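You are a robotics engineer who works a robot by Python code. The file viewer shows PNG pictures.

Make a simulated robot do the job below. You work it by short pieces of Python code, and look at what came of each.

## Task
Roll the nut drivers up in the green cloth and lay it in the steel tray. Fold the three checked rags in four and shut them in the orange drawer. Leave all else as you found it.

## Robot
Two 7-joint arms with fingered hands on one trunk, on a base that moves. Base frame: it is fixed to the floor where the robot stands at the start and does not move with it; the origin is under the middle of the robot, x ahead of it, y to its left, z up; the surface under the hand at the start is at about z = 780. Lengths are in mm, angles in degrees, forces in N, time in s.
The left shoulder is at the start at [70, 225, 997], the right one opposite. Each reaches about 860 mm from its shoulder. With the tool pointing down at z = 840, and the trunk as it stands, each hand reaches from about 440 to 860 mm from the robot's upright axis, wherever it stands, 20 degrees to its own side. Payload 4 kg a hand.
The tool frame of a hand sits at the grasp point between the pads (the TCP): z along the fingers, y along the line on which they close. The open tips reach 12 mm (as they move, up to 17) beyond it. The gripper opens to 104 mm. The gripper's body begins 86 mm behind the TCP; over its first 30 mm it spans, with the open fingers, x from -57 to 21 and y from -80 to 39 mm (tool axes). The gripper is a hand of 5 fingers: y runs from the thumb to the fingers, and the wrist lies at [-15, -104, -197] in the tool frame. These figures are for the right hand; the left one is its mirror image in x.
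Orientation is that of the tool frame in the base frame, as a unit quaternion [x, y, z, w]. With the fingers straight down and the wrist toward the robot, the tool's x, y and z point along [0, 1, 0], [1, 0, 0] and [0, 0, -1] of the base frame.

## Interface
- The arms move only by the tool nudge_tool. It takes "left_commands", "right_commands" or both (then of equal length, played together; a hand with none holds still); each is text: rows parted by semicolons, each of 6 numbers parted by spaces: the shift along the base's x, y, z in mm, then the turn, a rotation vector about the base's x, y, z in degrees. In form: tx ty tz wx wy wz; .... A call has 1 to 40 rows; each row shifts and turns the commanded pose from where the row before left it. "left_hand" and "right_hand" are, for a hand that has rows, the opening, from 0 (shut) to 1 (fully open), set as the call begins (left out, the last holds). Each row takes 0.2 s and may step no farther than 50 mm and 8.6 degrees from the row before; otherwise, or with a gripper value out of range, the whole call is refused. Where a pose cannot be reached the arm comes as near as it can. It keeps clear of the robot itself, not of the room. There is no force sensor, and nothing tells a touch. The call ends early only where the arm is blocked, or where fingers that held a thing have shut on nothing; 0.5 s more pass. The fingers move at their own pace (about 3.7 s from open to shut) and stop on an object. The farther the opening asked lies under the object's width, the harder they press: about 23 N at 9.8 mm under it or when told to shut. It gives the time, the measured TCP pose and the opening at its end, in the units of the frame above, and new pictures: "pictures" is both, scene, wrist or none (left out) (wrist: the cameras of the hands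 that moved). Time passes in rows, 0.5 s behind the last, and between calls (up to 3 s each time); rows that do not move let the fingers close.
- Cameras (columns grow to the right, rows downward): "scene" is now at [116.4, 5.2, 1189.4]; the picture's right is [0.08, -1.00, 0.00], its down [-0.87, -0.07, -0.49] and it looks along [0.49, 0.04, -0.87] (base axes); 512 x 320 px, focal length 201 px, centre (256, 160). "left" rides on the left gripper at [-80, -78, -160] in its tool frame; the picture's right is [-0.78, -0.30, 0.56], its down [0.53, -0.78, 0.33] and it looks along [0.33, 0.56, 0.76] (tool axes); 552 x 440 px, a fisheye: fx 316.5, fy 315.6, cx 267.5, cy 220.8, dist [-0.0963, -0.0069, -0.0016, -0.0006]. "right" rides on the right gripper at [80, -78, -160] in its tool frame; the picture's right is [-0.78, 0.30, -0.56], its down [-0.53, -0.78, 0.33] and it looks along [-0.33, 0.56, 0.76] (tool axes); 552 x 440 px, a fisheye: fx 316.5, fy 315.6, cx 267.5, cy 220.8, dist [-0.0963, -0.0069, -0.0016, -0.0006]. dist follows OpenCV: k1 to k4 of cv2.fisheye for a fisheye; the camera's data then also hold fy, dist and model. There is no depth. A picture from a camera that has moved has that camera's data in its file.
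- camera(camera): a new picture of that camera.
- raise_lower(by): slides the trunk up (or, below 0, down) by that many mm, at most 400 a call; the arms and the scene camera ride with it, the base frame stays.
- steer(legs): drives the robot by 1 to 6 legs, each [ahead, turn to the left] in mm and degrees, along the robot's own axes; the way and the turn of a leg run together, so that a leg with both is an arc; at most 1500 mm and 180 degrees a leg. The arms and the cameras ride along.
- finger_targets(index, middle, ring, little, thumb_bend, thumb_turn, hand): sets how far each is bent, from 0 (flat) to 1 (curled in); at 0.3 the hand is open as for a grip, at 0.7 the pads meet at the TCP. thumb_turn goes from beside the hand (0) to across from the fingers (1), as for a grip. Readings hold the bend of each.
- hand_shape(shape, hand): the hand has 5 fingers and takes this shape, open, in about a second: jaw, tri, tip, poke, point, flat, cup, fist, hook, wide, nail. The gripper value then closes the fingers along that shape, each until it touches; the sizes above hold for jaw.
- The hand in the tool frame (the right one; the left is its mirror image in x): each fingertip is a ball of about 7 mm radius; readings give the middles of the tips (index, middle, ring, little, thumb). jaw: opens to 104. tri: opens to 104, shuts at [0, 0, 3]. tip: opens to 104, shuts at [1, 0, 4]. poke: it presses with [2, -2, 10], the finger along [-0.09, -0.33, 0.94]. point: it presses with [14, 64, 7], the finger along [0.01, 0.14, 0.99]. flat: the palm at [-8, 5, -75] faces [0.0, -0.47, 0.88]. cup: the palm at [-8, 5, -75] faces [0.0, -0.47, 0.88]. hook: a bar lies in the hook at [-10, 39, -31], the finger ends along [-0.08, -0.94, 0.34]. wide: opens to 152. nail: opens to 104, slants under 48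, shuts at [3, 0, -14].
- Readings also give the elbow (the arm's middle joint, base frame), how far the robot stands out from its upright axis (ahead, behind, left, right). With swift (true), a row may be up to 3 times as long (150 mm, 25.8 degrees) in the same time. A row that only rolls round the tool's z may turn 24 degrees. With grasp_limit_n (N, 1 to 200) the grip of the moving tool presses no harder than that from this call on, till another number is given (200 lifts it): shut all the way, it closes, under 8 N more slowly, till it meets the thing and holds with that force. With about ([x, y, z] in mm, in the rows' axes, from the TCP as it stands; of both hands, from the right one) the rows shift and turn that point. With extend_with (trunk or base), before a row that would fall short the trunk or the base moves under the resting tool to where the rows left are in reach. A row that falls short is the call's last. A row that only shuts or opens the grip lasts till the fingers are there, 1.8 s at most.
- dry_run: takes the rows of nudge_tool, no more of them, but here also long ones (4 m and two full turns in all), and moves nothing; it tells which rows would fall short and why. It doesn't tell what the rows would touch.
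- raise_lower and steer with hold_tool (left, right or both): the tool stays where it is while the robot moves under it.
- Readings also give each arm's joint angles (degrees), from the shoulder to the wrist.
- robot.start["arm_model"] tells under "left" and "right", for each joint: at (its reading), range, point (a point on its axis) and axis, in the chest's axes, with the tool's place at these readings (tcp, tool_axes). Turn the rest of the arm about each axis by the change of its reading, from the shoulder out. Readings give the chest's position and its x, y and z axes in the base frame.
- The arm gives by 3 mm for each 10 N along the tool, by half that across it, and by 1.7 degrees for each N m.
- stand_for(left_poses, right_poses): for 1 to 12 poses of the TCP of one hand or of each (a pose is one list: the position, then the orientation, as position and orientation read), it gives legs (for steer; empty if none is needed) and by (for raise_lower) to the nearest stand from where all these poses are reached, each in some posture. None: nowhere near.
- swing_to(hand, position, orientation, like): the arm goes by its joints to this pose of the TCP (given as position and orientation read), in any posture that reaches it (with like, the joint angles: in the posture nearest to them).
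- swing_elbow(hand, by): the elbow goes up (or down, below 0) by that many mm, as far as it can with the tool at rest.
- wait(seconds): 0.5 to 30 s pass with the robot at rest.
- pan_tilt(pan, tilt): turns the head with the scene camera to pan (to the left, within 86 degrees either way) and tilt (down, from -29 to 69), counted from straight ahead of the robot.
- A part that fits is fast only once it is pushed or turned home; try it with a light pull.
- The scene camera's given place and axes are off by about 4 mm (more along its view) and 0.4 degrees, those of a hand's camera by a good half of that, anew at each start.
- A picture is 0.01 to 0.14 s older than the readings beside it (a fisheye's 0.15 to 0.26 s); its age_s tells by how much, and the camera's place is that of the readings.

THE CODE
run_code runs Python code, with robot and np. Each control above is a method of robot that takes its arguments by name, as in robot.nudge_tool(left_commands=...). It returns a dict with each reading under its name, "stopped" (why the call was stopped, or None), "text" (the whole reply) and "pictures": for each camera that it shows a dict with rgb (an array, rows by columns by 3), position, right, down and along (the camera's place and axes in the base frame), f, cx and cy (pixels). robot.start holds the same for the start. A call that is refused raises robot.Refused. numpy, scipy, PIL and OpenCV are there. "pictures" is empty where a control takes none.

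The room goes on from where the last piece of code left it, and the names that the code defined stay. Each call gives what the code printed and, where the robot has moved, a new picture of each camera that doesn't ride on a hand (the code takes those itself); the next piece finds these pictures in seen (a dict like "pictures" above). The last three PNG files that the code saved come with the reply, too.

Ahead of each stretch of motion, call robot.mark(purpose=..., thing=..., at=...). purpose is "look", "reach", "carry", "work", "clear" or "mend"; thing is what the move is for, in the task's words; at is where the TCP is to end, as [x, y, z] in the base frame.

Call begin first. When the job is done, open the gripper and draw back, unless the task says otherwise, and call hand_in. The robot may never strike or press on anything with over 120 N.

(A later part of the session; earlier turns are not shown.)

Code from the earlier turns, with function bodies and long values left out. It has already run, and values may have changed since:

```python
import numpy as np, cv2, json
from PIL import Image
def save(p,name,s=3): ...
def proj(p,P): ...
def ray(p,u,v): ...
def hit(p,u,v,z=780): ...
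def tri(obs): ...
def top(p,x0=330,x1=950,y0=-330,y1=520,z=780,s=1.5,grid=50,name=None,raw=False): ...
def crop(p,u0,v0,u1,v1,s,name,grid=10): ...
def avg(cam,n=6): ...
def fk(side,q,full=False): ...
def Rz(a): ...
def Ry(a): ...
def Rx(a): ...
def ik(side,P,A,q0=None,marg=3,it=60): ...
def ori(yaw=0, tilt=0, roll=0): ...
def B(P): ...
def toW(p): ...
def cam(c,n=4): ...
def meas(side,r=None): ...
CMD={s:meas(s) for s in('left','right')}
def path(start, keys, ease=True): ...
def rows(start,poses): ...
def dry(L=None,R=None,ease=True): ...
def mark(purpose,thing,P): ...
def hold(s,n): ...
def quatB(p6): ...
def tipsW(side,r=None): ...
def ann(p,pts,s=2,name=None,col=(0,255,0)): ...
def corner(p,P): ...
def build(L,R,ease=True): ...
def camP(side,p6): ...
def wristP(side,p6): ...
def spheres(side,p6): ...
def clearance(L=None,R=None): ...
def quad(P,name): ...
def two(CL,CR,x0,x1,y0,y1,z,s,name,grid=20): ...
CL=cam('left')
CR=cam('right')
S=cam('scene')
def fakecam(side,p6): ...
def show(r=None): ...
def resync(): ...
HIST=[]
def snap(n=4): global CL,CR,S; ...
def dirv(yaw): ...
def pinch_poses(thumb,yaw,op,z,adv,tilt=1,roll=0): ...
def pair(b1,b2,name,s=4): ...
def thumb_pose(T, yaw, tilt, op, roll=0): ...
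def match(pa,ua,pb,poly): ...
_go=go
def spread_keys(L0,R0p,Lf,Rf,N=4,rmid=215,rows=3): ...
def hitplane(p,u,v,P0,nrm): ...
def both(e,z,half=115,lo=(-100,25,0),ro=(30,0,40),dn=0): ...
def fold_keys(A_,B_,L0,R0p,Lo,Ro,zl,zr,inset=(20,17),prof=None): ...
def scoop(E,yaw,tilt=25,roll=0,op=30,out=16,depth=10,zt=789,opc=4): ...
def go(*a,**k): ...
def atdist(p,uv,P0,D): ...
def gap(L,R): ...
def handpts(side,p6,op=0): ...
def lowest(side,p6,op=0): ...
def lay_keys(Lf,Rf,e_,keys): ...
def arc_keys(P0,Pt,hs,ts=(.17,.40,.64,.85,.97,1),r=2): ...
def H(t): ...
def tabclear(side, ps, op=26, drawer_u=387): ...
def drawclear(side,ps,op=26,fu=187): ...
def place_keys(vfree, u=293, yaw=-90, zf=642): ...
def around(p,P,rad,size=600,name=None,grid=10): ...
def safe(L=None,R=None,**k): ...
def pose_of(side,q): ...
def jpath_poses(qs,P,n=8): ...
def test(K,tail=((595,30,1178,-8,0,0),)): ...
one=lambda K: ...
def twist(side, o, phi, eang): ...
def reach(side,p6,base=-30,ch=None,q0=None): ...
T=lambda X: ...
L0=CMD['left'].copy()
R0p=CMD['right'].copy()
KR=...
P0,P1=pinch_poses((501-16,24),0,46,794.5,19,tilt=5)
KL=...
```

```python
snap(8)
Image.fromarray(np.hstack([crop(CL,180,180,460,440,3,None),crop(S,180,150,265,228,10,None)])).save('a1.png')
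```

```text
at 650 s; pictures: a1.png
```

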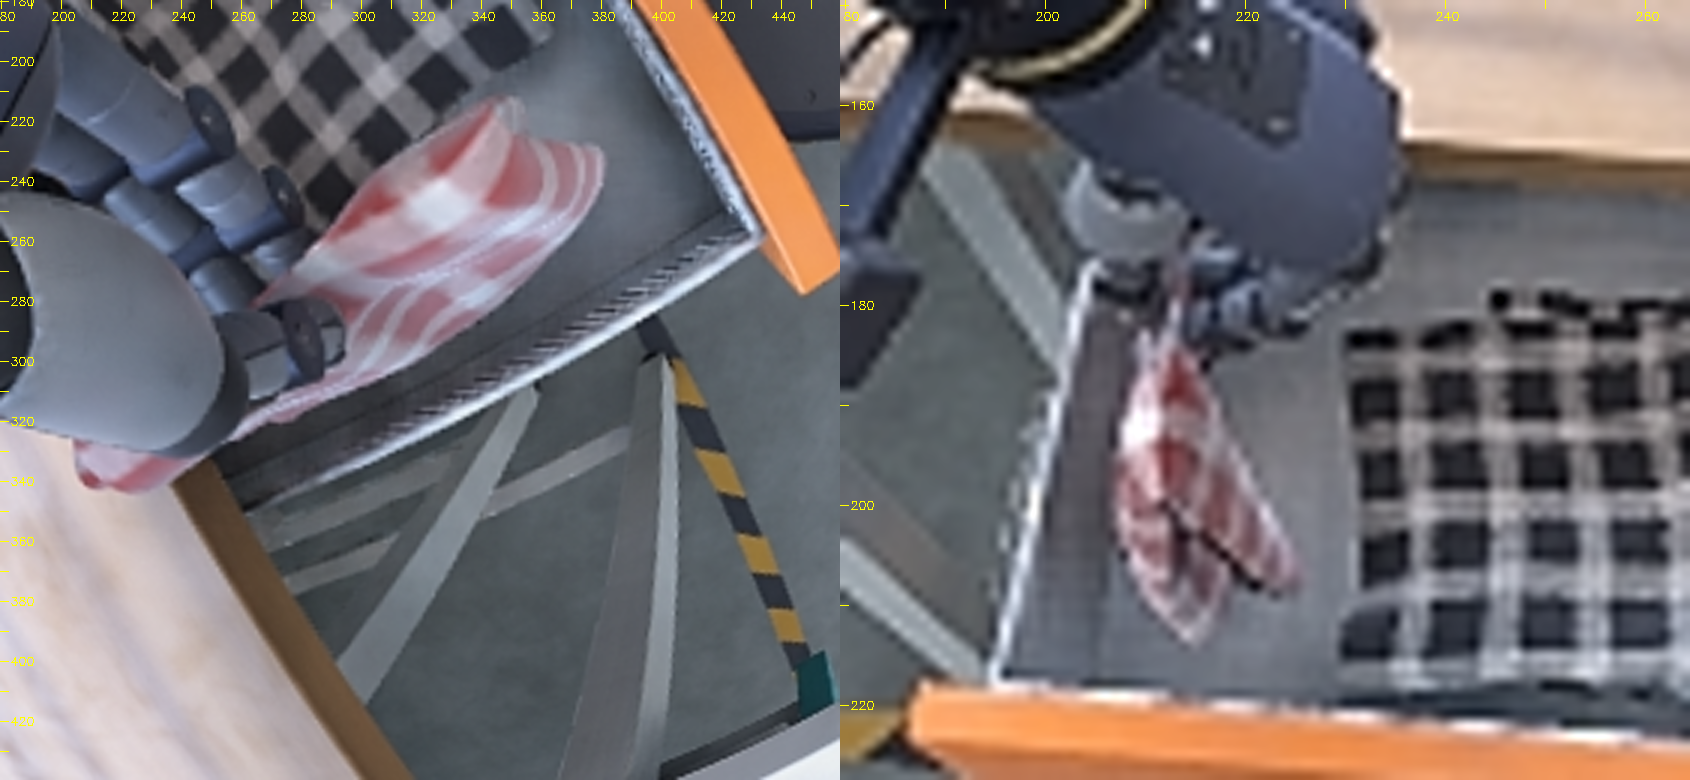

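```python
print(tri([(CL,381,232),(S,214.5,213.5)]), tri([(CL,351,212),(S,225,208)]), tri([(CL,372,228),(S,218,207)]))
print([ (p,hit(CL,*p,z).round()) for p,z in [((208,340),825),((208,340),810),((300,310),710),((350,275),710)]])
Image.fromarray(np.hstack([crop(CL,280,195,400,315,7.5,None),crop(S,198,176,234,216,22.5,None)])).save('a1.png')
```

```text
(array([235.9, 147.4, 700.6]), array([1.7, 1.7])) (array([251.4, 116.6, 709.6]), array([3.6, 3.6])) (array([243.9, 137.1, 731.5]), array([7.7, 7.7]))
[((208, 340), array([362., 156., 825.])), ((208, 340), array([374., 156., 810.])), ((300, 310), array([339., 173., 710.])), ((350, 275), array([279., 167., 710.]))]
at 650 s; pictures: a1.png
```

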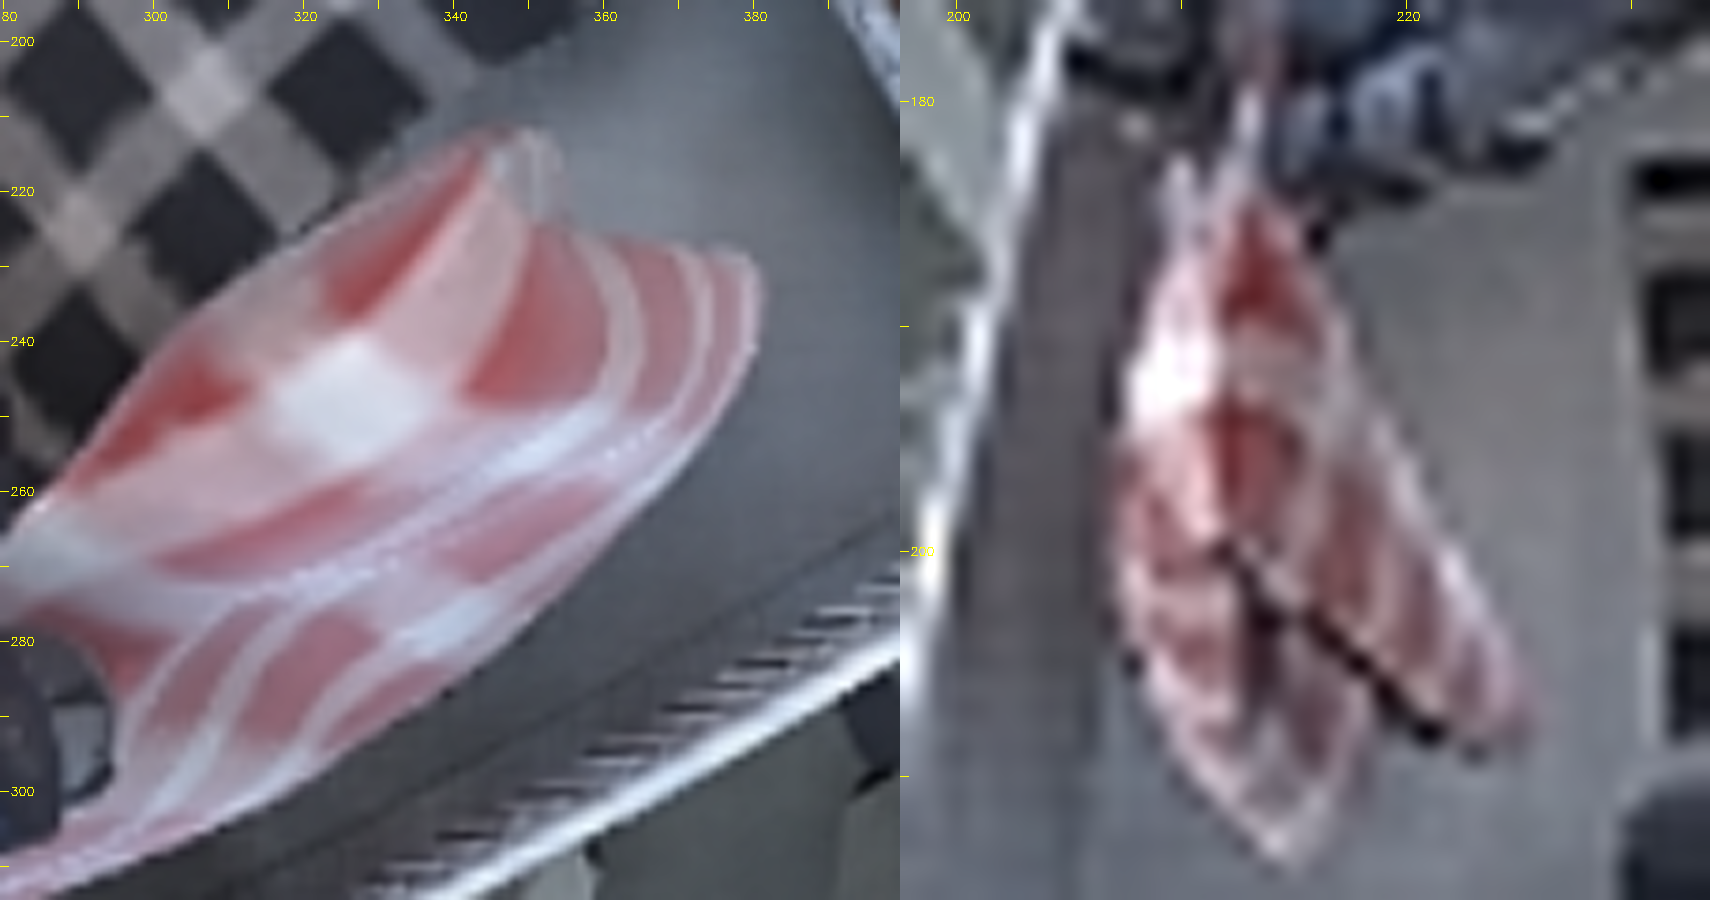

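```python
KL=[(np.array(p,float),n) for p,n in [((300,150,774,-90,-36,0),4),((300,146,755,-90,-36,0),2),((300,108,747,-90,-34,0),3),((300,72,728,-90,-30,0),3),((300,42,708,-90,-24,0),3)]]
print(drawclear('left',build(KL,None)[0]['left'],0))
mark('carry','red checked rag',(300,24,686))
safe(KL)
snap(6)
Image.fromarray(np.hstack([top(CL,200,400,-60,200,660,3.3,20),top(S,200,400,-60,200,660,3.3,20)])).save('a1.png')
crop(CL,180,170,460,440,4,'a2.png');
```

```text
[39, 31, 25, 20, 16, 16, 16, 16, 16, 16, 16, 16, 15, 15, 15]
t 653.2 stopped None chest z 1135.8
  left [299.6, 42.0, 707.9, -89.9, -24.0, -0.1] err [-0.4, -0.0, -0.1, 0.1, 0.0, -0.1] w 0.0 q [55, 28, -92, 114, 55, -73, -2] elb [287, 364, 965]
  right [510.4, -204.6, 931.0, 13.6, 0.2, 29.7] err [0.4, 0.4, 1.0, -0.4, 0.2, -0.3] w 28.9 q [48, 61, -44, 108, 82, -58, 32] elb [182, -506, 1030]
at 653 s; pictures: scene, a1.png, a2.png
```

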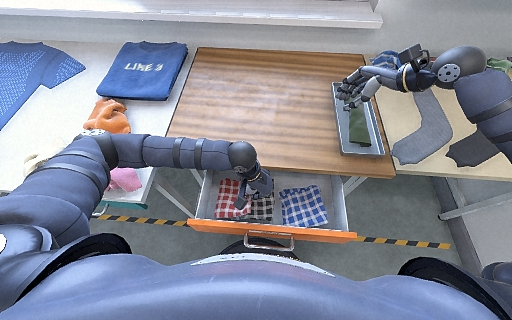

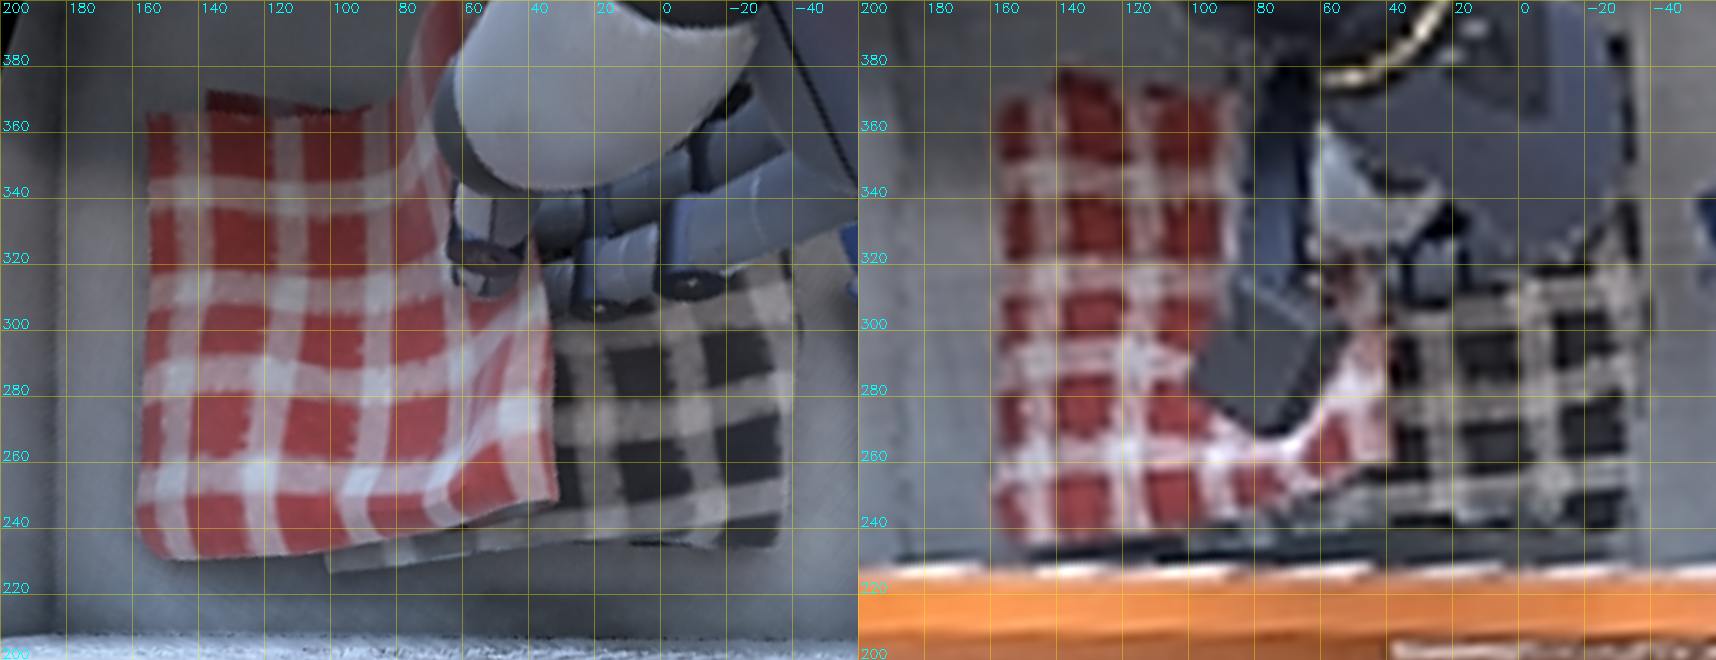

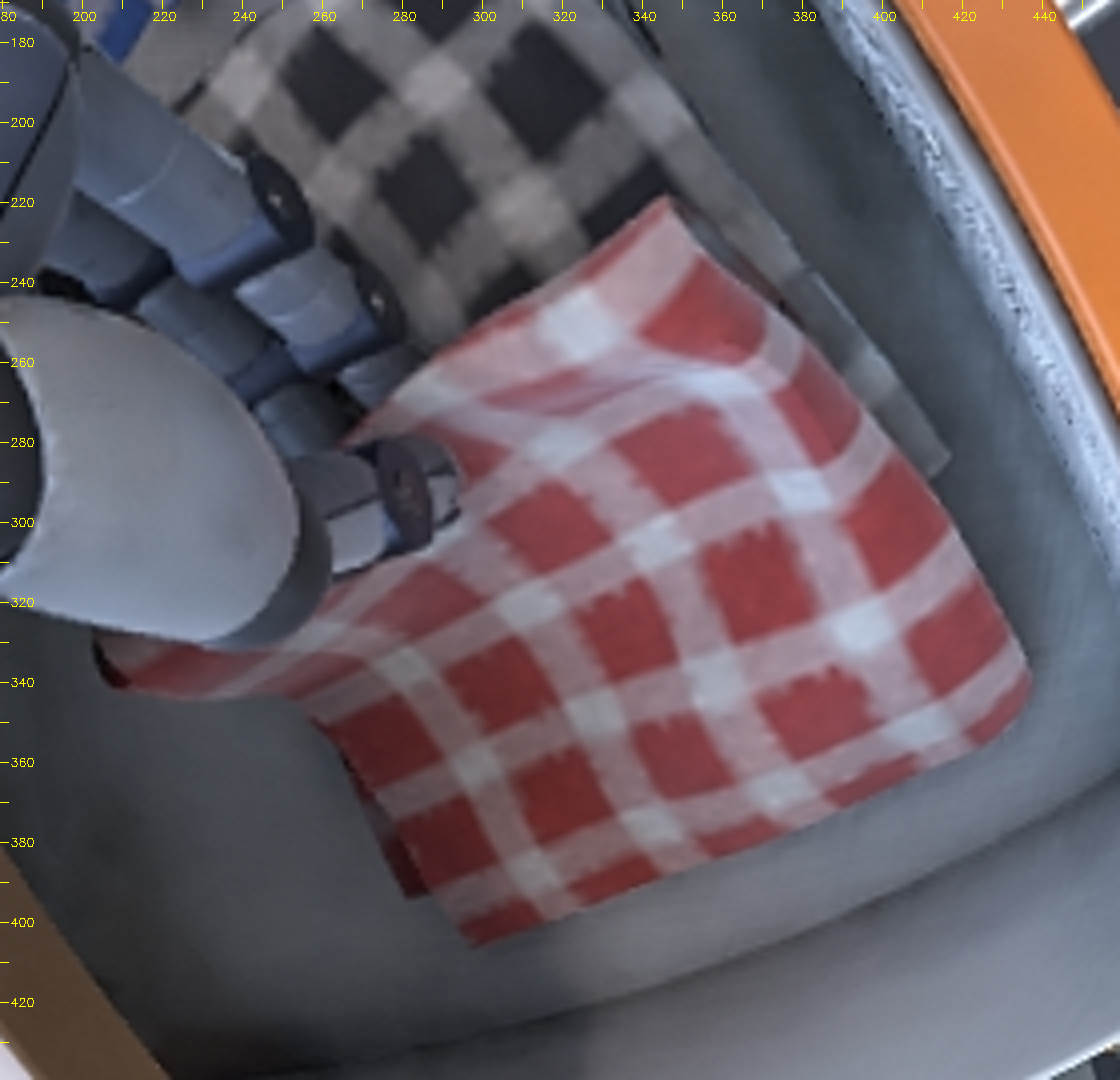

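```python
k0=np.array([300,28,686,-90,-26,0.])
mark('carry','red checked rag',k0)
safe([(k0,3)])
KL=[(k0+[0,-2,3,0,0,0],3),(k0+[0,-12,16,0,0,0],2),(np.array([300,18,750,-90,-16,0.]),3),(np.array([312,70,845,-84,-6,0.]),4)]
print(drawclear('left',build(KL,None)[0]['left'],36))
mark('clear','red checked rag',KL[-1][0])
safe(KL,lh=36)
snap(8)
Image.fromarray(np.hstack([top(CL,200,420,-240,200,660,2,20),top(S,200,420,-240,200,660,2,20)])).save('a1.png')
ann(CL,[],2,'a2.png');
```

```text
t 654.4 stopped None chest z 1135.8
  left [299.8, 27.9, 686.4, -89.9, -26.0, -0.2] err [-0.2, -0.1, 0.4, 0.1, 0.0, -0.2] w 0.0 q [54, 24, -94, 109, 53, -73, -2] elb [290, 342, 953]
  right [510.4, -204.6, 931.0, 13.6, 0.2, 29.7] err [0.4, 0.4, 1.0, -0.4, 0.2, -0.3] w 28.9 q [48, 61, -44, 108, 82, -58, 32] elb [182, -506, 1030]
[13, 13, 15, 15, 15, 15, 16, 16, 21, 31, 50, 62]
t 657.8 stopped None chest z 1134.3
  left [310.9, 69.8, 845.9, -84.0, -6.1, 0.0] err [-1.1, -0.2, 0.9, -0.0, -0.1, 0.0] w 37.4 q [61, 48, -76, 132, 72, -66, -3] elb [250, 456, 1024]
  right [510.3, -204.6, 930.9, 13.6, 0.2, 29.8] err [0.3, 0.4, 0.9, -0.4, 0.2, -0.2] w 28.9 q [48, 61, -44, 108, 82, -58, 32] elb [182, -506, 1029]
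at 658 s; pictures: scene, a1.png, a2.png
```

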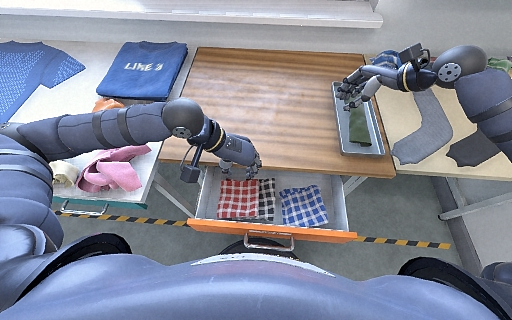

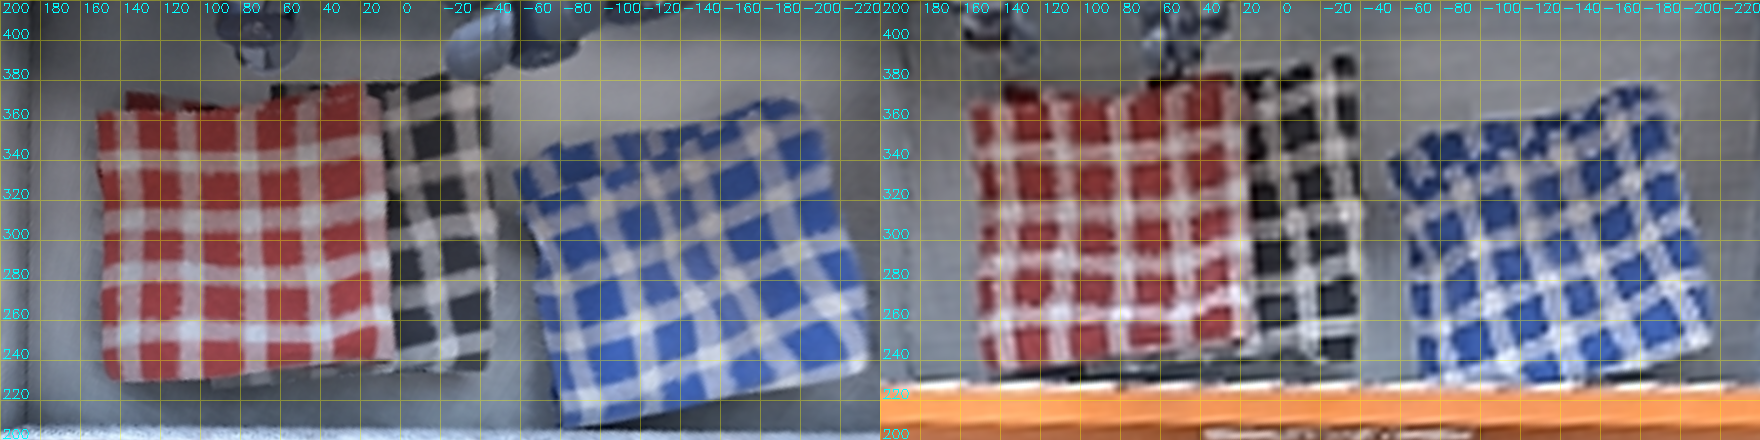

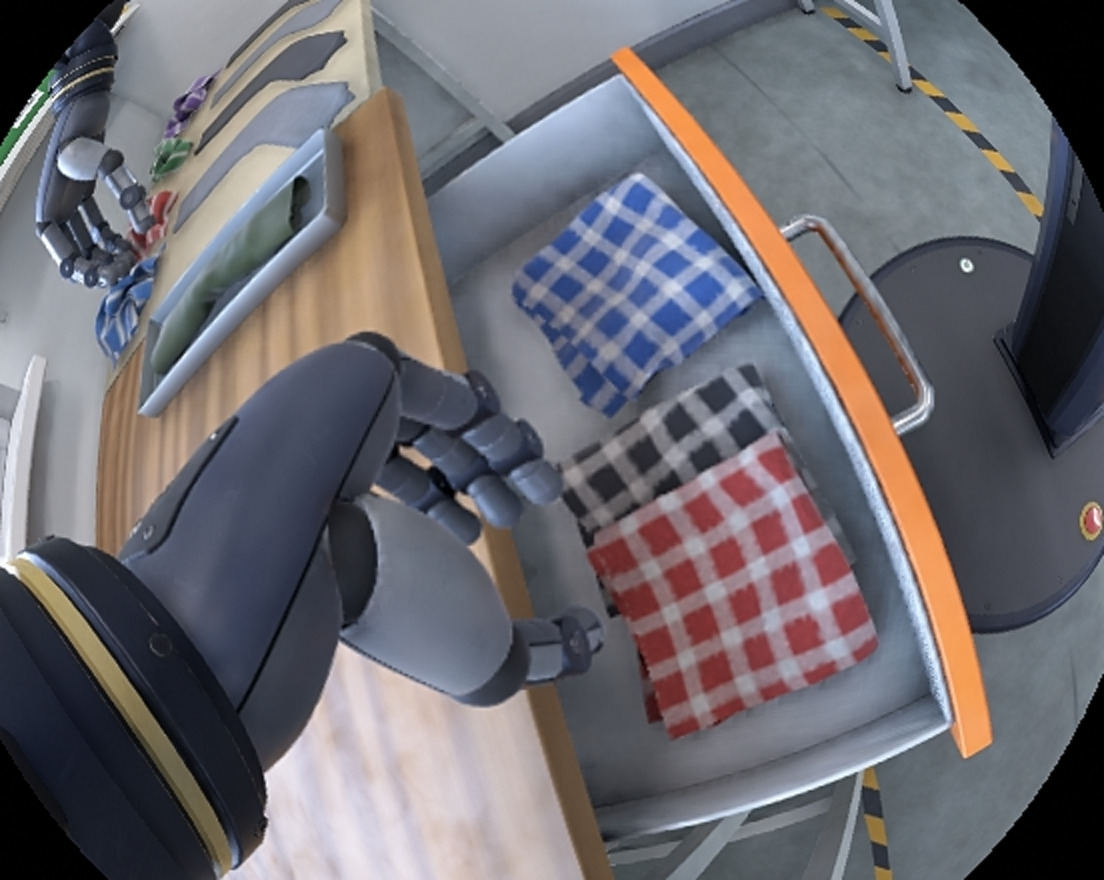

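```python
Hp=[(150,40,682),(150,-25,682),(150,-90,682)]
Image.fromarray(np.hstack([ann(CL,Hp,3)[250:750,1050:1500],ann(S,Hp,6)[1200:1700,1350:1950]])).save('a1.png')
A_=lambda L_:[(np.array(p,float),n) for p,n in L_]
KL=A_([((400,190,920,-55,0,-8),6),((470,270,950,-25,0,-12),6)])
cands={'direct':A_([((510,-205,930,14,0,30),2),((380,-130,885,10,6,28),5),((240,-55,825,2,14,27),5),((140,-18,770,-5,22,27),4),((144,-16,712,-5,26,27),3),((149,-16,672,-5,25,27),3)]),
 'mid':A_([((510,-205,930,14,0,30),2),((380,-100,880,28,10,22),5),((240,-10,815,40,28,18),5),((132,5,765,30,38,22),4),((144,-16,710,-5,28,27),5),((149,-16,672,-5,25,27),3)]),
 'old':A_([((470,-170,900,20,5,25),3),((340,20,836,50,8,10),6),((260,55,798,70,42,5),5),((142,40,788,72,55,8),4),((124,0,745,40,43,25),5),((144,-16,710,-5,28,27),6),((149,-16,672,-5,25,27),3)])}
for k,v in cands.items():
    ps,kw,mx=build(KL,v); print(k,len(ps['right']),robot.dry_run(**kw)['text'][:330]); print(drawclear('right',ps['right'],28), clearance(KL,v))
```

```text
direct 22 right hand would fall short: row 8, 9, 10, 11, 12, 13, 14, 15, 16 (row 8: joint 4 at its end (1 is at the shoulder); short by 10.0 mm and 1.0 degrees; another posture of the arm reaches the last pose; with extend_with the robot looks for a place from which the rows are in reach)
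left fingertips at the last pose, as now bent (bas
[129, 129, 126, 119, 109, 98, 87, 77, 70, 73, 87, 66, 51, 42, 31, 25, 16, 14, 9, 7, 5, 3] [280, 293, 298, 293, 289, 288, 294, 308, 327, 347, 364, 382, 398, 411, 425, 435, 442, 450, 458, 466, 472, 476]
mid 28 right hand would fall short: row 13 (row 13: joint 4 at its end (1 is at the shoulder); short by 29.0 mm and 3.0 degrees; another posture of the arm reaches the last pose; with extend_with the robot looks for a place from which the rows are in reach)
left fingertips at the last pose, as now bent (base frame): [[414.0, 364.0, 948
[129, 129, 127, 122, 114, 105, 95, 86, 78, 69, 65, 69, 73, 53, 39, 31, 37, 30, 26, 19, 13, 12, 14, 14, 11, 8, 5, 3] [278, 289, 293, 284, 271, 259, 252, 252, 259, 270, 284, 301, 320, 339, 354, 372, 391, 407, 417, 423, 431, 439, 447, 454, 460, 465, 472, 476]
Traceback (most recent call last):
  File "code308", line 9, in <module>
    ps,kw,mx=build(KL,v); print(k,len(ps['right']),robot.dry_run(**kw)['text'][:330]); print(drawclear('right',ps['right'],28), clearance(KL,v))
                                                   ~~~~~~~~~~~~~^^^^^^
Refused: the rows must be a list of 1 to 40 entries
at 658 s; pictures: scene, a1.png
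```

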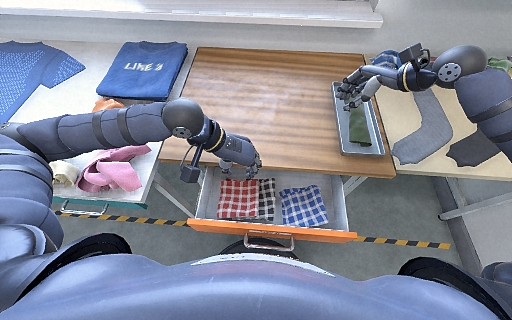

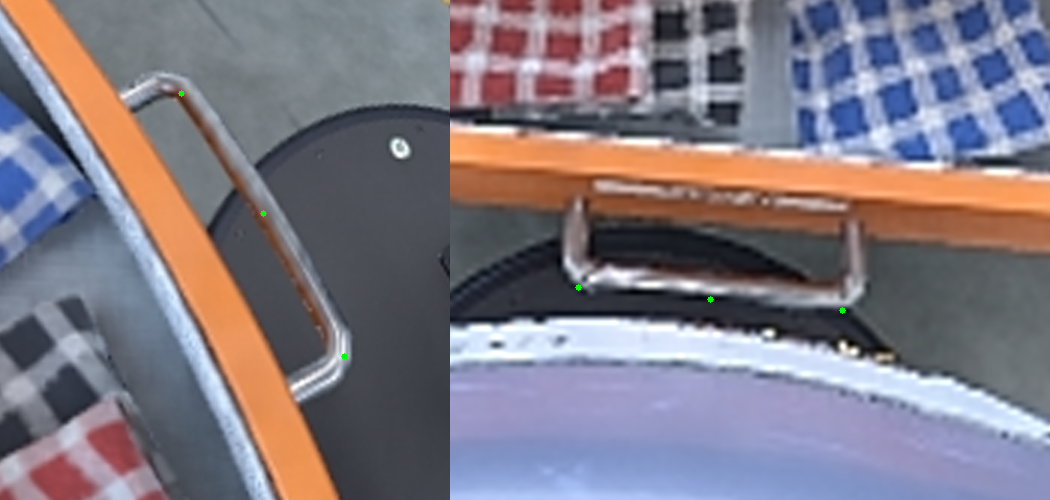

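```python
cands={}
for y1,t1,y2,t2 in [(50,30,50,45),(55,35,55,48),(60,38,60,50),(45,40,40,52),(40,45,35,55),(65,40,68,52)]:
    cands[(y1,t1,y2,t2)]=A_([((510,-205,930,14,0,30),1),((370,-60,870,(y1+14)/2,t1/3,18),5),((255,30,808,y1,t1,10),5),((145,28,785,y2,t2,12),4),((124,0,745,min(40,y2*.6),43,25),4),((144,-16,710,-5,28,27),5),((149,-16,672,-5,25,27),3)])
for k,v in cands.items():
    ps,kw,mx=build(KL,v)
    if len(ps['right'])>40: print(k,'long'); continue
    print(k,len(ps['right']),robot.dry_run(**kw)['text'][:130].split('\n')[0]); print('  ',drawclear('right',ps['right'],28), min(clearance(KL,v)))
```

```text
(50, 30, 50, 45) 32 every row is in reach
   [129, 126, 120, 110, 99, 88, 78, 69, 60, 56, 59, 65, 55, 38, 30, 30, 40, 45, 39, 33, 27, 21, 17, 16, 16, 17, 17, 15, 11, 7, 5, 3] 193
(55, 35, 55, 48) 36 every row is in reach
   [129, 127, 122, 114, 106, 96, 86, 78, 71, 64, 58, 57, 61, 67, 54, 38, 29, 28, 38, 46, 40, 34, 27, 20, 16, 15, 15, 16, 16, 16, 14, 11, 8, 6, 4, 3] 193
(60, 38, 60, 50) 36 every row is in reach
   [129, 127, 122, 115, 106, 96, 86, 77, 72, 64, 59, 58, 61, 67, 54, 38, 28, 27, 37, 45, 41, 34, 26, 19, 15, 14, 14, 15, 15, 16, 14, 11, 8, 6, 4, 3] 192
(45, 40, 40, 52) 32 every row is in reach
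   [129, 126, 120, 110, 100, 87, 77, 71, 62, 59, 62, 66, 48, 36, 28, 28, 39, 48, 42, 36, 30, 24, 20, 19, 18, 18, 17, 15, 11, 7, 5, 3] 195
(40, 45, 35, 55) 32 every row is in reach
   [129, 126, 120, 111, 100, 87, 77, 72, 64, 60, 64, 62, 44, 32, 27, 27, 38, 47, 44, 37, 31, 25, 22, 20, 20, 19, 17, 15, 11, 7, 5, 3] 197
(65, 40, 68, 52) long
at 658 s; pictures: scene
```

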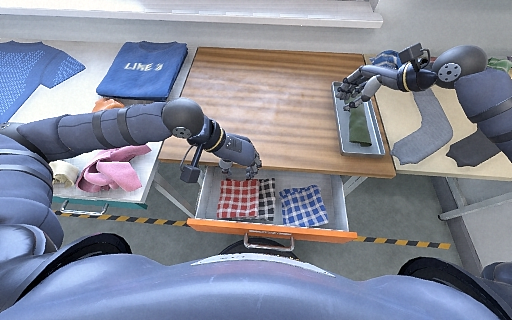

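```python
KR=cands[(40,45,35,55)]
mark('reach','orange drawer',(149,-16,672))
safe(KL,KR)
snap(5); P=meas('right')[:3]
Image.fromarray(np.hstack([around(CR,P,90,750),around(S,P,130,750)])).save('a1.png'); print(tipsW('right').round())
```

```text
t 664.7 stopped None chest z 1134.7
  left [468.6, 270.2, 950.6, -25.0, -0.1, -12.1] err [-1.4, 0.2, 0.6, 0.0, -0.1, -0.1] w 37.4 q [66, 74, -61, 114, 88, -60, 16] elb [143, 537, 1099]
  right [147.1, -15.7, 673.4, -5.2, 25.5, 27.0] err [-1.9, 0.3, 1.4, -0.2, 0.5, -0.0] w 28.9 q [-62, 3, -26, 114, 23, 15, -17] elb [-241, -235, 965]
[[166. -10. 681.]
 [167. -26. 674.]
 [169. -42. 671.]
 [167. -62. 675.]
 [128. -13. 661.]]
at 665 s; pictures: scene, a1.png
```

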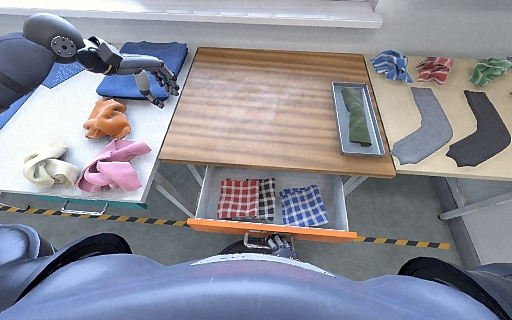

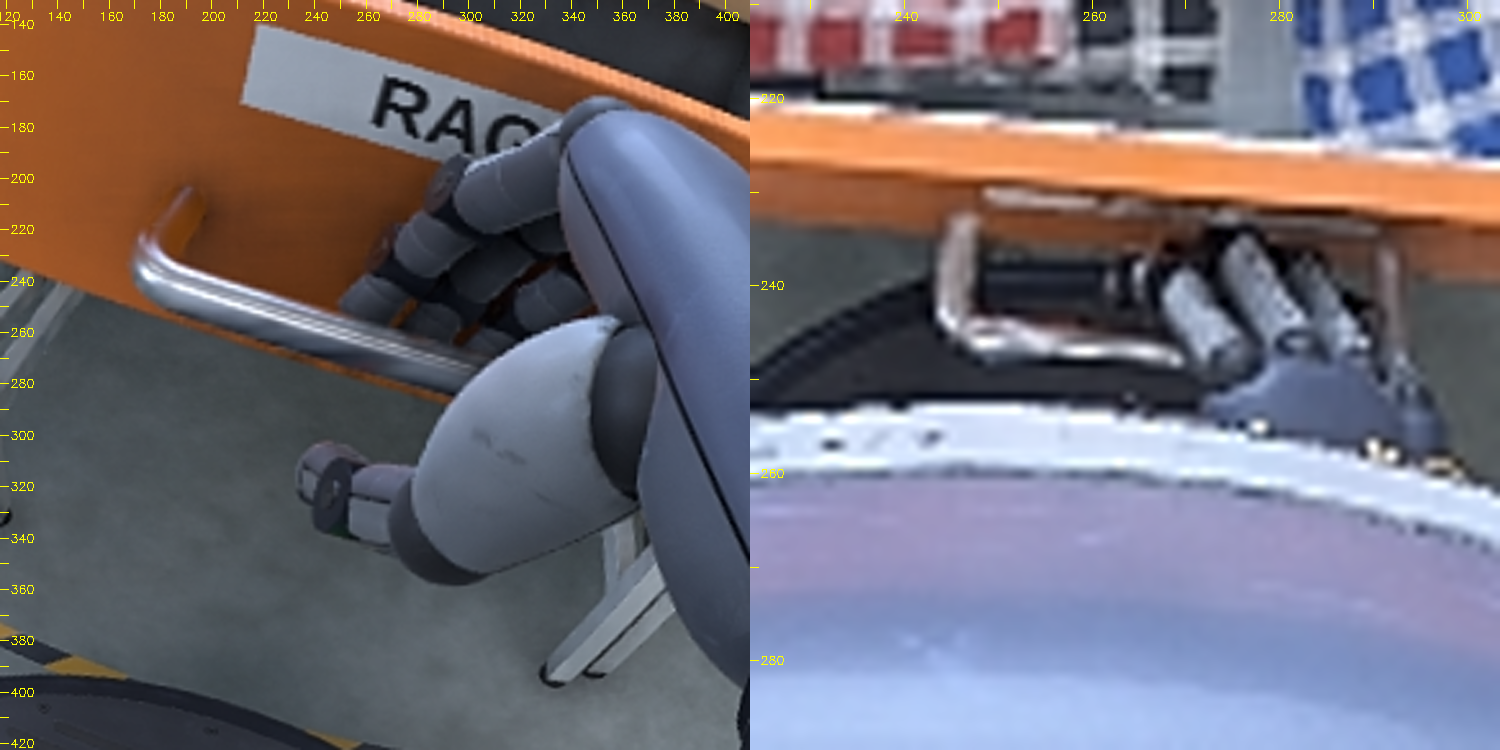

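```python
Hg=np.array([149,-16,672,-5,25,27.]); Hs=np.array([343,-16,672,-5,25,27.])
mark('work','orange drawer',Hs)
print(robot.dry_run(**build(None,[(Hs+[-20,0,0,0,0,0],11),(Hs,4)])[1])['text'][:200])
safe(R=[(Hg,5)],rh=0,grasp_limit_n=200)
safe(R=[(Hs+[-22,0,0,0,0,0],11),(Hs+[-2,0,0,0,0,0],5)])
snap(5); P=meas('right')[:3]
Image.fromarray(np.hstack([ann(CR,[],1.7)[:740],around(S,(380,-25,740),260,740)])).save('a1.png'); print(tipsW('right').round())
```

```text
every row is in reach
right fingertips at the last pose, as now bent (base frame): [[355.0, 78.0, 681.0], [359.0, 63.0, 673.0], [365.0, 48.0, 671.0], [368.0, 28.0, 675.0], [318.0, 66.0, 661.0]]
t 667.0 stopped None chest z 1134.7
  left [469.6, 270.3, 950.0, -25.0, -0.1, -12.1] err [-0.4, 0.3, -0.0, 0.0, -0.1, -0.1] w 37.4 q [66, 74, -61, 114, 88, -60, 16] elb [143, 537, 1099]
  right [150.6, -15.1, 672.1, -4.8, 25.0, 26.8] err [1.6, 0.9, 0.1, 0.2, 0.0, -0.2] w 0.0 q [-62, 3, -25, 115, 23, 14, -17] elb [-240, -234, 963]
t 671.8 stopped None chest z 1134.6
  left [467.9, 270.1, 950.9, -24.9, -0.1, -12.0] err [-2.1, 0.1, 0.9, 0.1, -0.1, 0.0] w 37.4 q [66, 74, -61, 114, 88, -60, 16] elb [143, 537, 1099]
  right [334.2, -14.9, 669.8, -5.1, 25.0, 27.0] err [-6.8, 1.1, -2.2, -0.1, 0.0, -0.0] w 0.0 q [-22, 18, -40, 111, 126, 30, -93] elb [-60, -315, 833]
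[[338. -12. 670.]
 [337. -24. 664.]
 [334. -40. 659.]
 [340. -59. 666.]
 [334. -17. 667.]]
at 672 s; pictures: scene, a1.png
```

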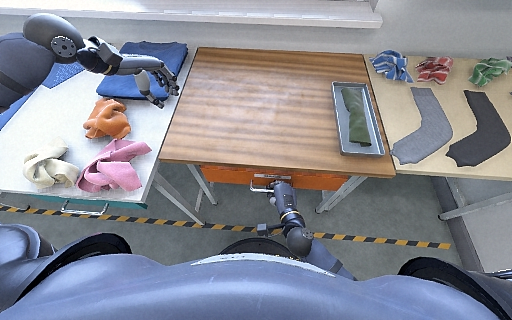

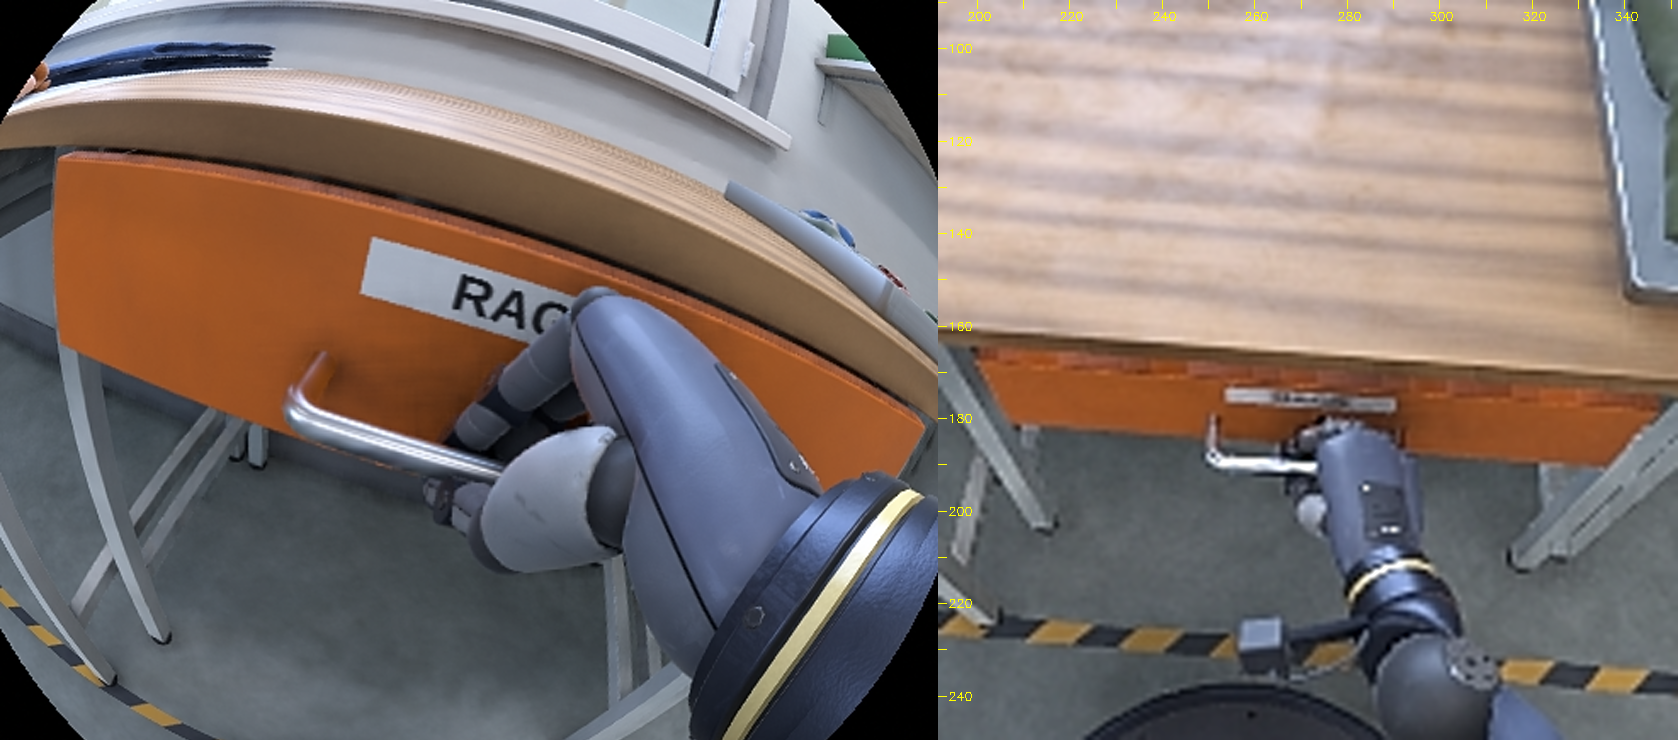

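```python
print([round(h[0]) for h in HIST])
def front(p,u,name=None,s=2.2):
    V=np.linspace(230,-290,int(520*s)); Z=np.linspace(800,620,int(180*s)); VV,ZZ=np.meshgrid(V,Z)
    uv=proj(p,np.stack([np.full_like(VV,u),VV,ZZ],-1)).astype(np.float32)
    return cv2.remap(p['rgb'].astype(np.uint8),uv[...,0],uv[...,1],cv2.INTER_CUBIC)
for nm,a,b in [('label TL',(372/1.7,237/1.7),(253.6,173.2)),('label BL',(360/1.7,293/1.7),(253.3,176.3)),('post',(325/1.7,356/1.7),(250.6,179.5)),('bar corner',(291/1.7,412/1.7),(250.3,188.8))]:
    print(nm,tri([(CR,*a),(S,*b)]))
```

```text
[131, 136, 144, 145, 146, 154, 156, 158, 159, 161, 162, 166, 168, 169, 174, 182, 184, 188, 188, 191, 200, 205, 215, 220, 236, 238, 238, 240, 242, 245, 248, 248, 253, 256, 257, 260, 262, 264, 265, 270, 272, 274, 278, 281, 283, 284, 288, 291, 295, 298, 301, 306, 309, 312, 314, 317, 321, 323, 325, 334, 338, 344, 348, 352, 355, 362, 362, 370, 372, 372, 374, 377, 381, 381, 388, 398, 398, 408, 414, 414, 415, 417, 422, 422, 427, 427, 431, 438, 438, 444, 444, 448, 450, 454, 460, 463, 465, 470, 473, 477, 477, 483, 483, 485, 486, 490, 496, 501, 504, 507, 511, 515, 520, 520, 523, 523, 526, 531, 531, 536, 538, 540, 541, 550, 559, 561, 562, 565, 567, 568, 573, 573, 581, 581, 585, 587, 592, 598, 601, 606, 609, 611, 614, 614, 622, 624, 628, 633, 636, 640, 643, 649, 653, 658, 665, 672]
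label TL (array([367.5,  35.6, 735.5]), array([0.3, 0.3]))
label BL (array([367. ,  36.2, 712.7]), array([0.3, 0.3]))
post (array([369. ,  46.3, 679.8]), array([0.3, 0.3]))
bar corner (array([336.1,  46. , 673.9]), array([1.4, 1.4]))
at 672 s; pictures: none, as the robot has not moved
```

```python
for h in HIST:
    if 215<h[0]<275: print(round(h[0],1),h[2]['position'].round(),h[3]['position'].round())
```

```text
219.9 [ 629. -116. 1098.] [ 188.    5. 1249.]
235.6 [ 543. -229. 1100.] [ 188.    5. 1249.]
238.1 [ 706. -211. 1095.] [ 188.    6. 1248.]
238.1 [ 706. -211. 1095.] [ 188.    6. 1248.]
239.8 [ 680. -128. 1097.] [ 188.    6. 1248.]
241.5 [ 683.  -94. 1096.] [ 188.    6. 1248.]
244.7 [ 681.  -97. 1096.] [ 188.    6. 1248.]
247.7 [ 690. -131. 1235.] [ 188.    6. 1248.]
247.7 [ 690. -131. 1235.] [ 188.    6. 1248.]
253.3 [ 484. -229. 1052.] [ 188.    6. 1248.]
256.1 [667. -72. 998.] [ 188.    6. 1248.]
257.1 [677. -68. 997.] [ 188.    6. 1248.]
259.8 [ 613.  -99. 1054.] [ 188.    6. 1248.]
261.9 [ 386. -231. 1058.] [ 188.    5. 1249.]
263.9 [ 387. -231. 1058.] [ 187.    5. 1249.]
265.3 [ 387. -231. 1058.] [ 188.    6. 1249.]
269.5 [405.  21. 922.] [ 188.    6. 1248.]
271.8 [389.  15. 928.] [ 188.    6. 1248.]
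274.4 [ 368. -110. 1013.] [ 188.    6. 1248.]
at 672 s; pictures: none, as the robot has not moved
```

```python
for h in HIST:
    if 274<h[0]<315: print(round(h[0],1),h[2]['position'].round(),h[3]['position'].round())
```

```text
274.4 [ 368. -110. 1013.] [ 188.    6. 1248.]
278.2 [419. 117. 991.] [ 188.    6. 1249.]
281.4 [423. 151. 951.] [ 187.    6. 1249.]
283.1 [422. 133. 984.] [ 188.    6. 1249.]
284.5 [ 443.   86. 1041.] [ 188.    6. 1250.]
287.7 [ 443.   86. 1078.] [ 188.    6. 1250.]
290.9 [ 593.   37. 1242.] [ 188.    6. 1249.]
294.9 [ 593.   37. 1242.] [ 188.    6. 1249.]
298.4 [ 593.   37. 1242.] [ 188.    6. 1249.]
301.3 [ 617.  -85. 1198.] [ 188.    6. 1249.]
306.2 [ 425.  -85. 1028.] [ 188.    6. 1249.]
309.4 [ 657.  -51. 1007.] [ 188.    6. 1248.]
312.2 [ 488. -163. 1059.] [ 188.    6. 1249.]
313.6 [ 387. -164. 1059.] [  87.    5. 1250.]
at 672 s; pictures: none, as the robot has not moved
```

```python
for h in HIST:
    if 313<h[0]<340: print(round(h[0],1),h[2]['position'].round(),h[3]['position'].round())
hs=[h for h in HIST if 313<h[0]<330]
Image.fromarray(np.vstack([np.hstack([h[2]['rgb'] for h in hs[:4]]).astype(np.uint8)])).save('a1.png')
```

```text
313.6 [ 387. -164. 1059.] [  87.    5. 1250.]
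317.4 [186.   4. 851.] [  88.    5. 1249.]
321.3 [199.  -3. 800.] [  89.    5. 1249.]
323.0 [143.  -4. 800.] [  90.    5. 1249.]
325.3 [  3.  -3. 799.] [  90.    5. 1249.]
334.1 [ 380. -196. 1071.] [  88.    5. 1250.]
338.3 [ 576. -148. 1044.] [  88.    5. 1249.]
at 672 s; pictures: none, as the robot has not moved
```

```python
h=[x for x in HIST if abs(x[0]-321.3)<.2][0]
print(CR['position'].round(1),h[2]['position'].round(1))
Image.fromarray(np.hstack([crop(h[2],20,60,420,300,2.3,None,20),crop(CR,20,60,420,300,2.3,None,20)])).save('a1.png')
Image.fromarray(np.vstack([front(h[2],372),front(CR,372),front(h[3],372),front(S,372)])).save('a2.png')
```

```text
[187.7  -1.1 798.5] [198.7  -3.4 799.8]
at 672 s; pictures: a1.png, a2.png
```

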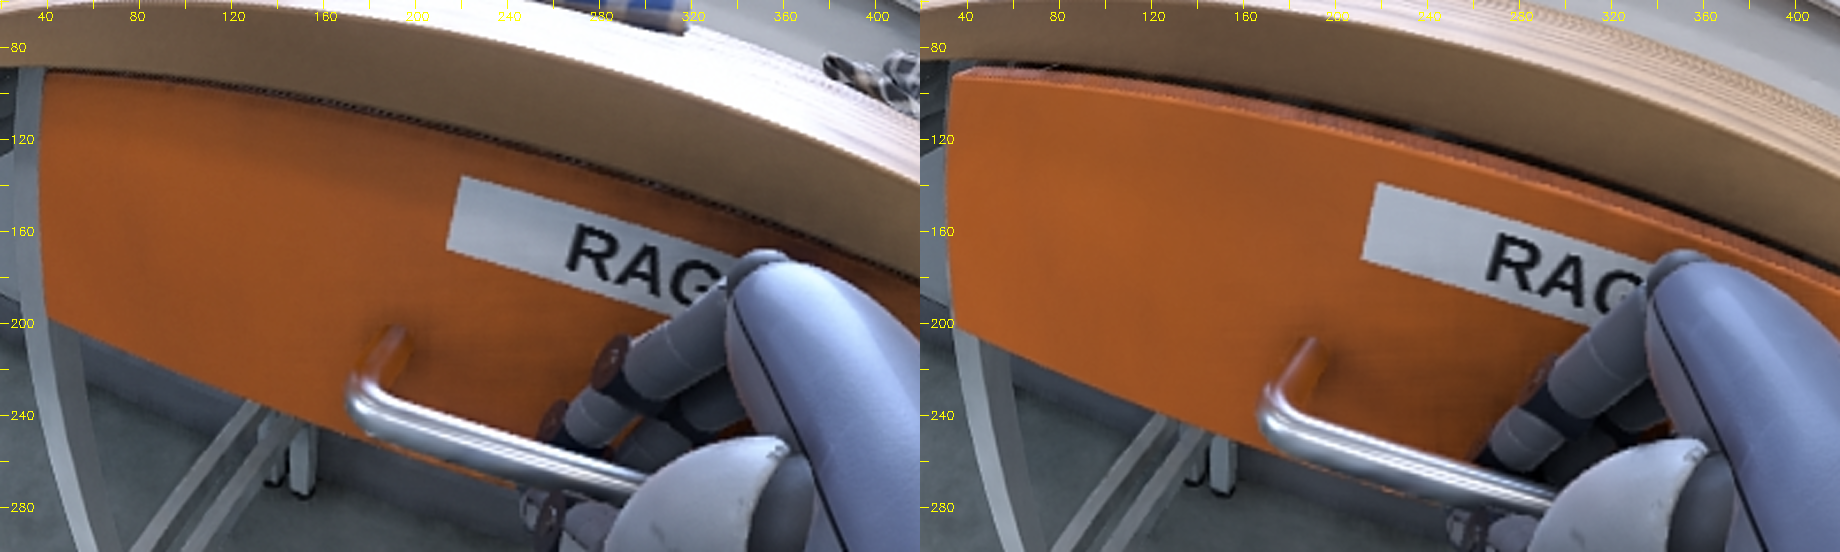

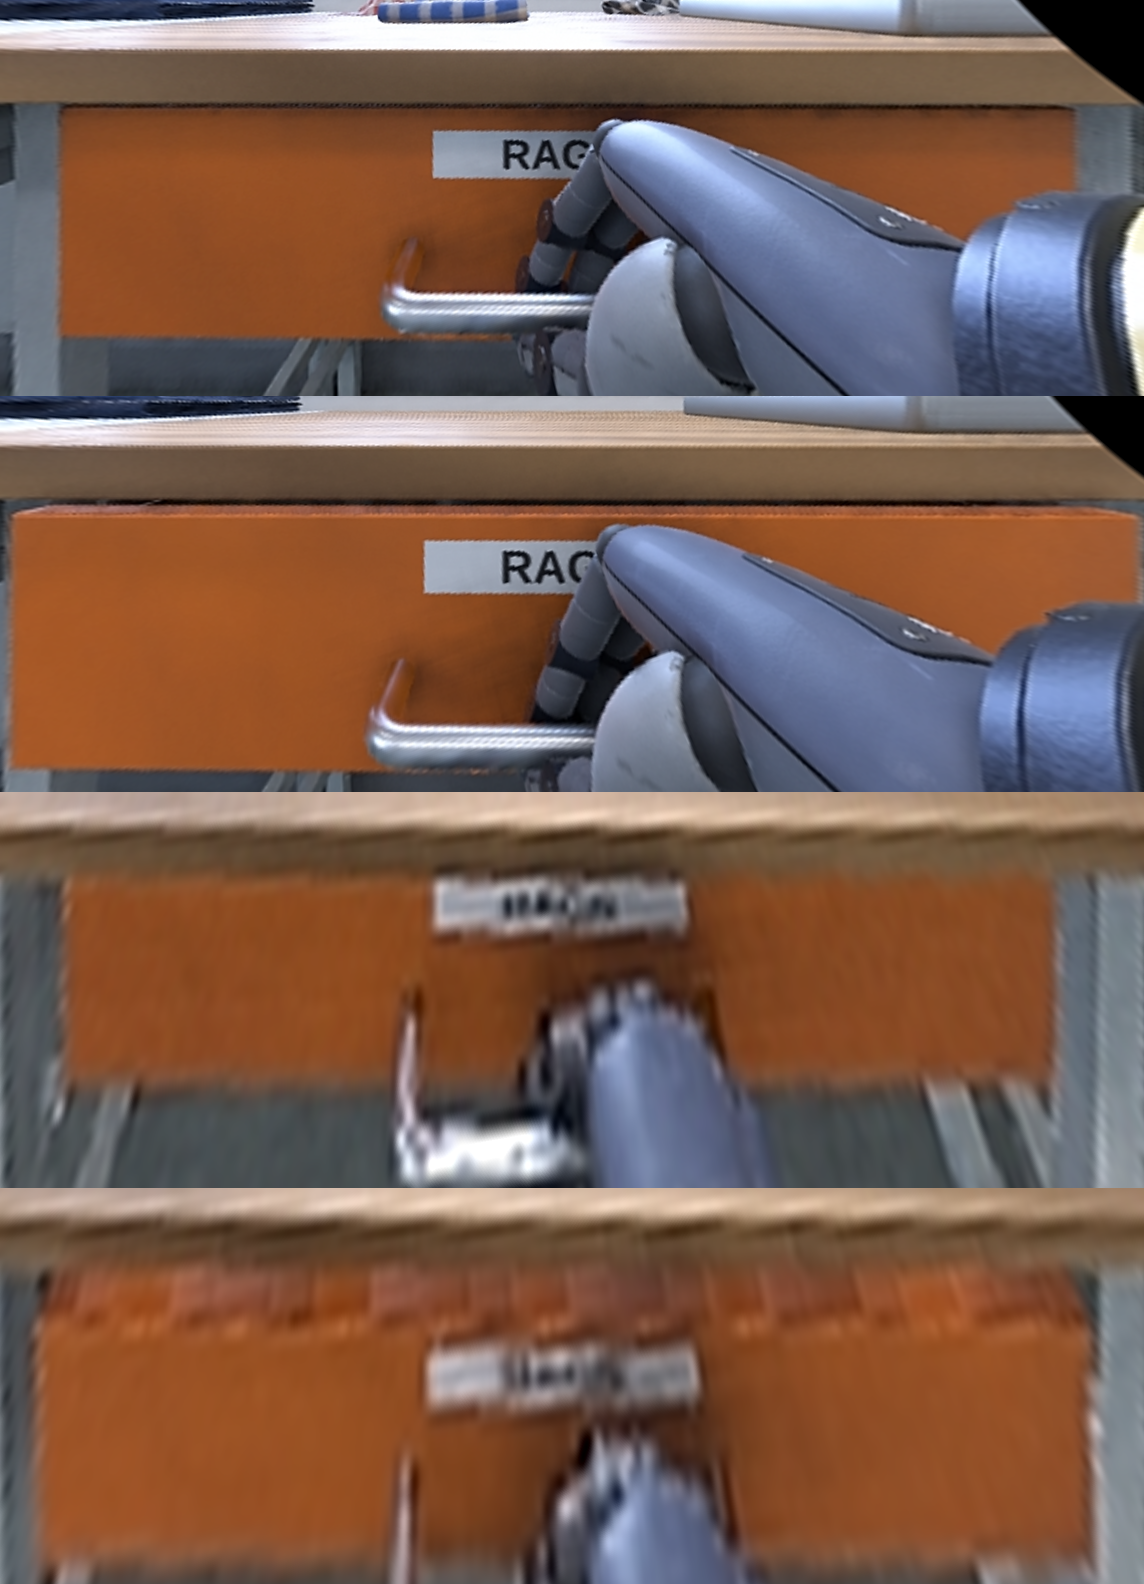

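```python
print(drawclear('right',np.array([[352,-15,670,-5,25,27.]]),0,fu=384))
Hs2=Hs+[17,0,0,0,0,0]
mark('work','orange drawer',Hs2)
r=_go(None,[(Hs2,7)]); 
snap(5)
Image.fromarray(np.vstack([front(h[2],384),front(CR,384),front(h[3],384),front(S,384)])).save('a2.png')
```

```text
[5]
t 673.5 stopped None chest z 1134.6
  left [467.7, 269.8, 951.3, -24.9, -0.1, -12.0] err [-2.3, -0.2, 1.3, 0.1, -0.1, 0.0] w 37.4 q [66, 74, -61, 114, 88, -60, 16] elb [143, 537, 1099]
  right [352.7, -15.1, 669.7, -5.1, 25.0, 27.0] err [-7.3, 0.9, -2.3, -0.1, 0.0, -0.0] w 0.0 q [-18, 18, -41, 110, 129, 30, -94] elb [-42, -315, 828]
at 674 s; pictures: scene, a2.png
```

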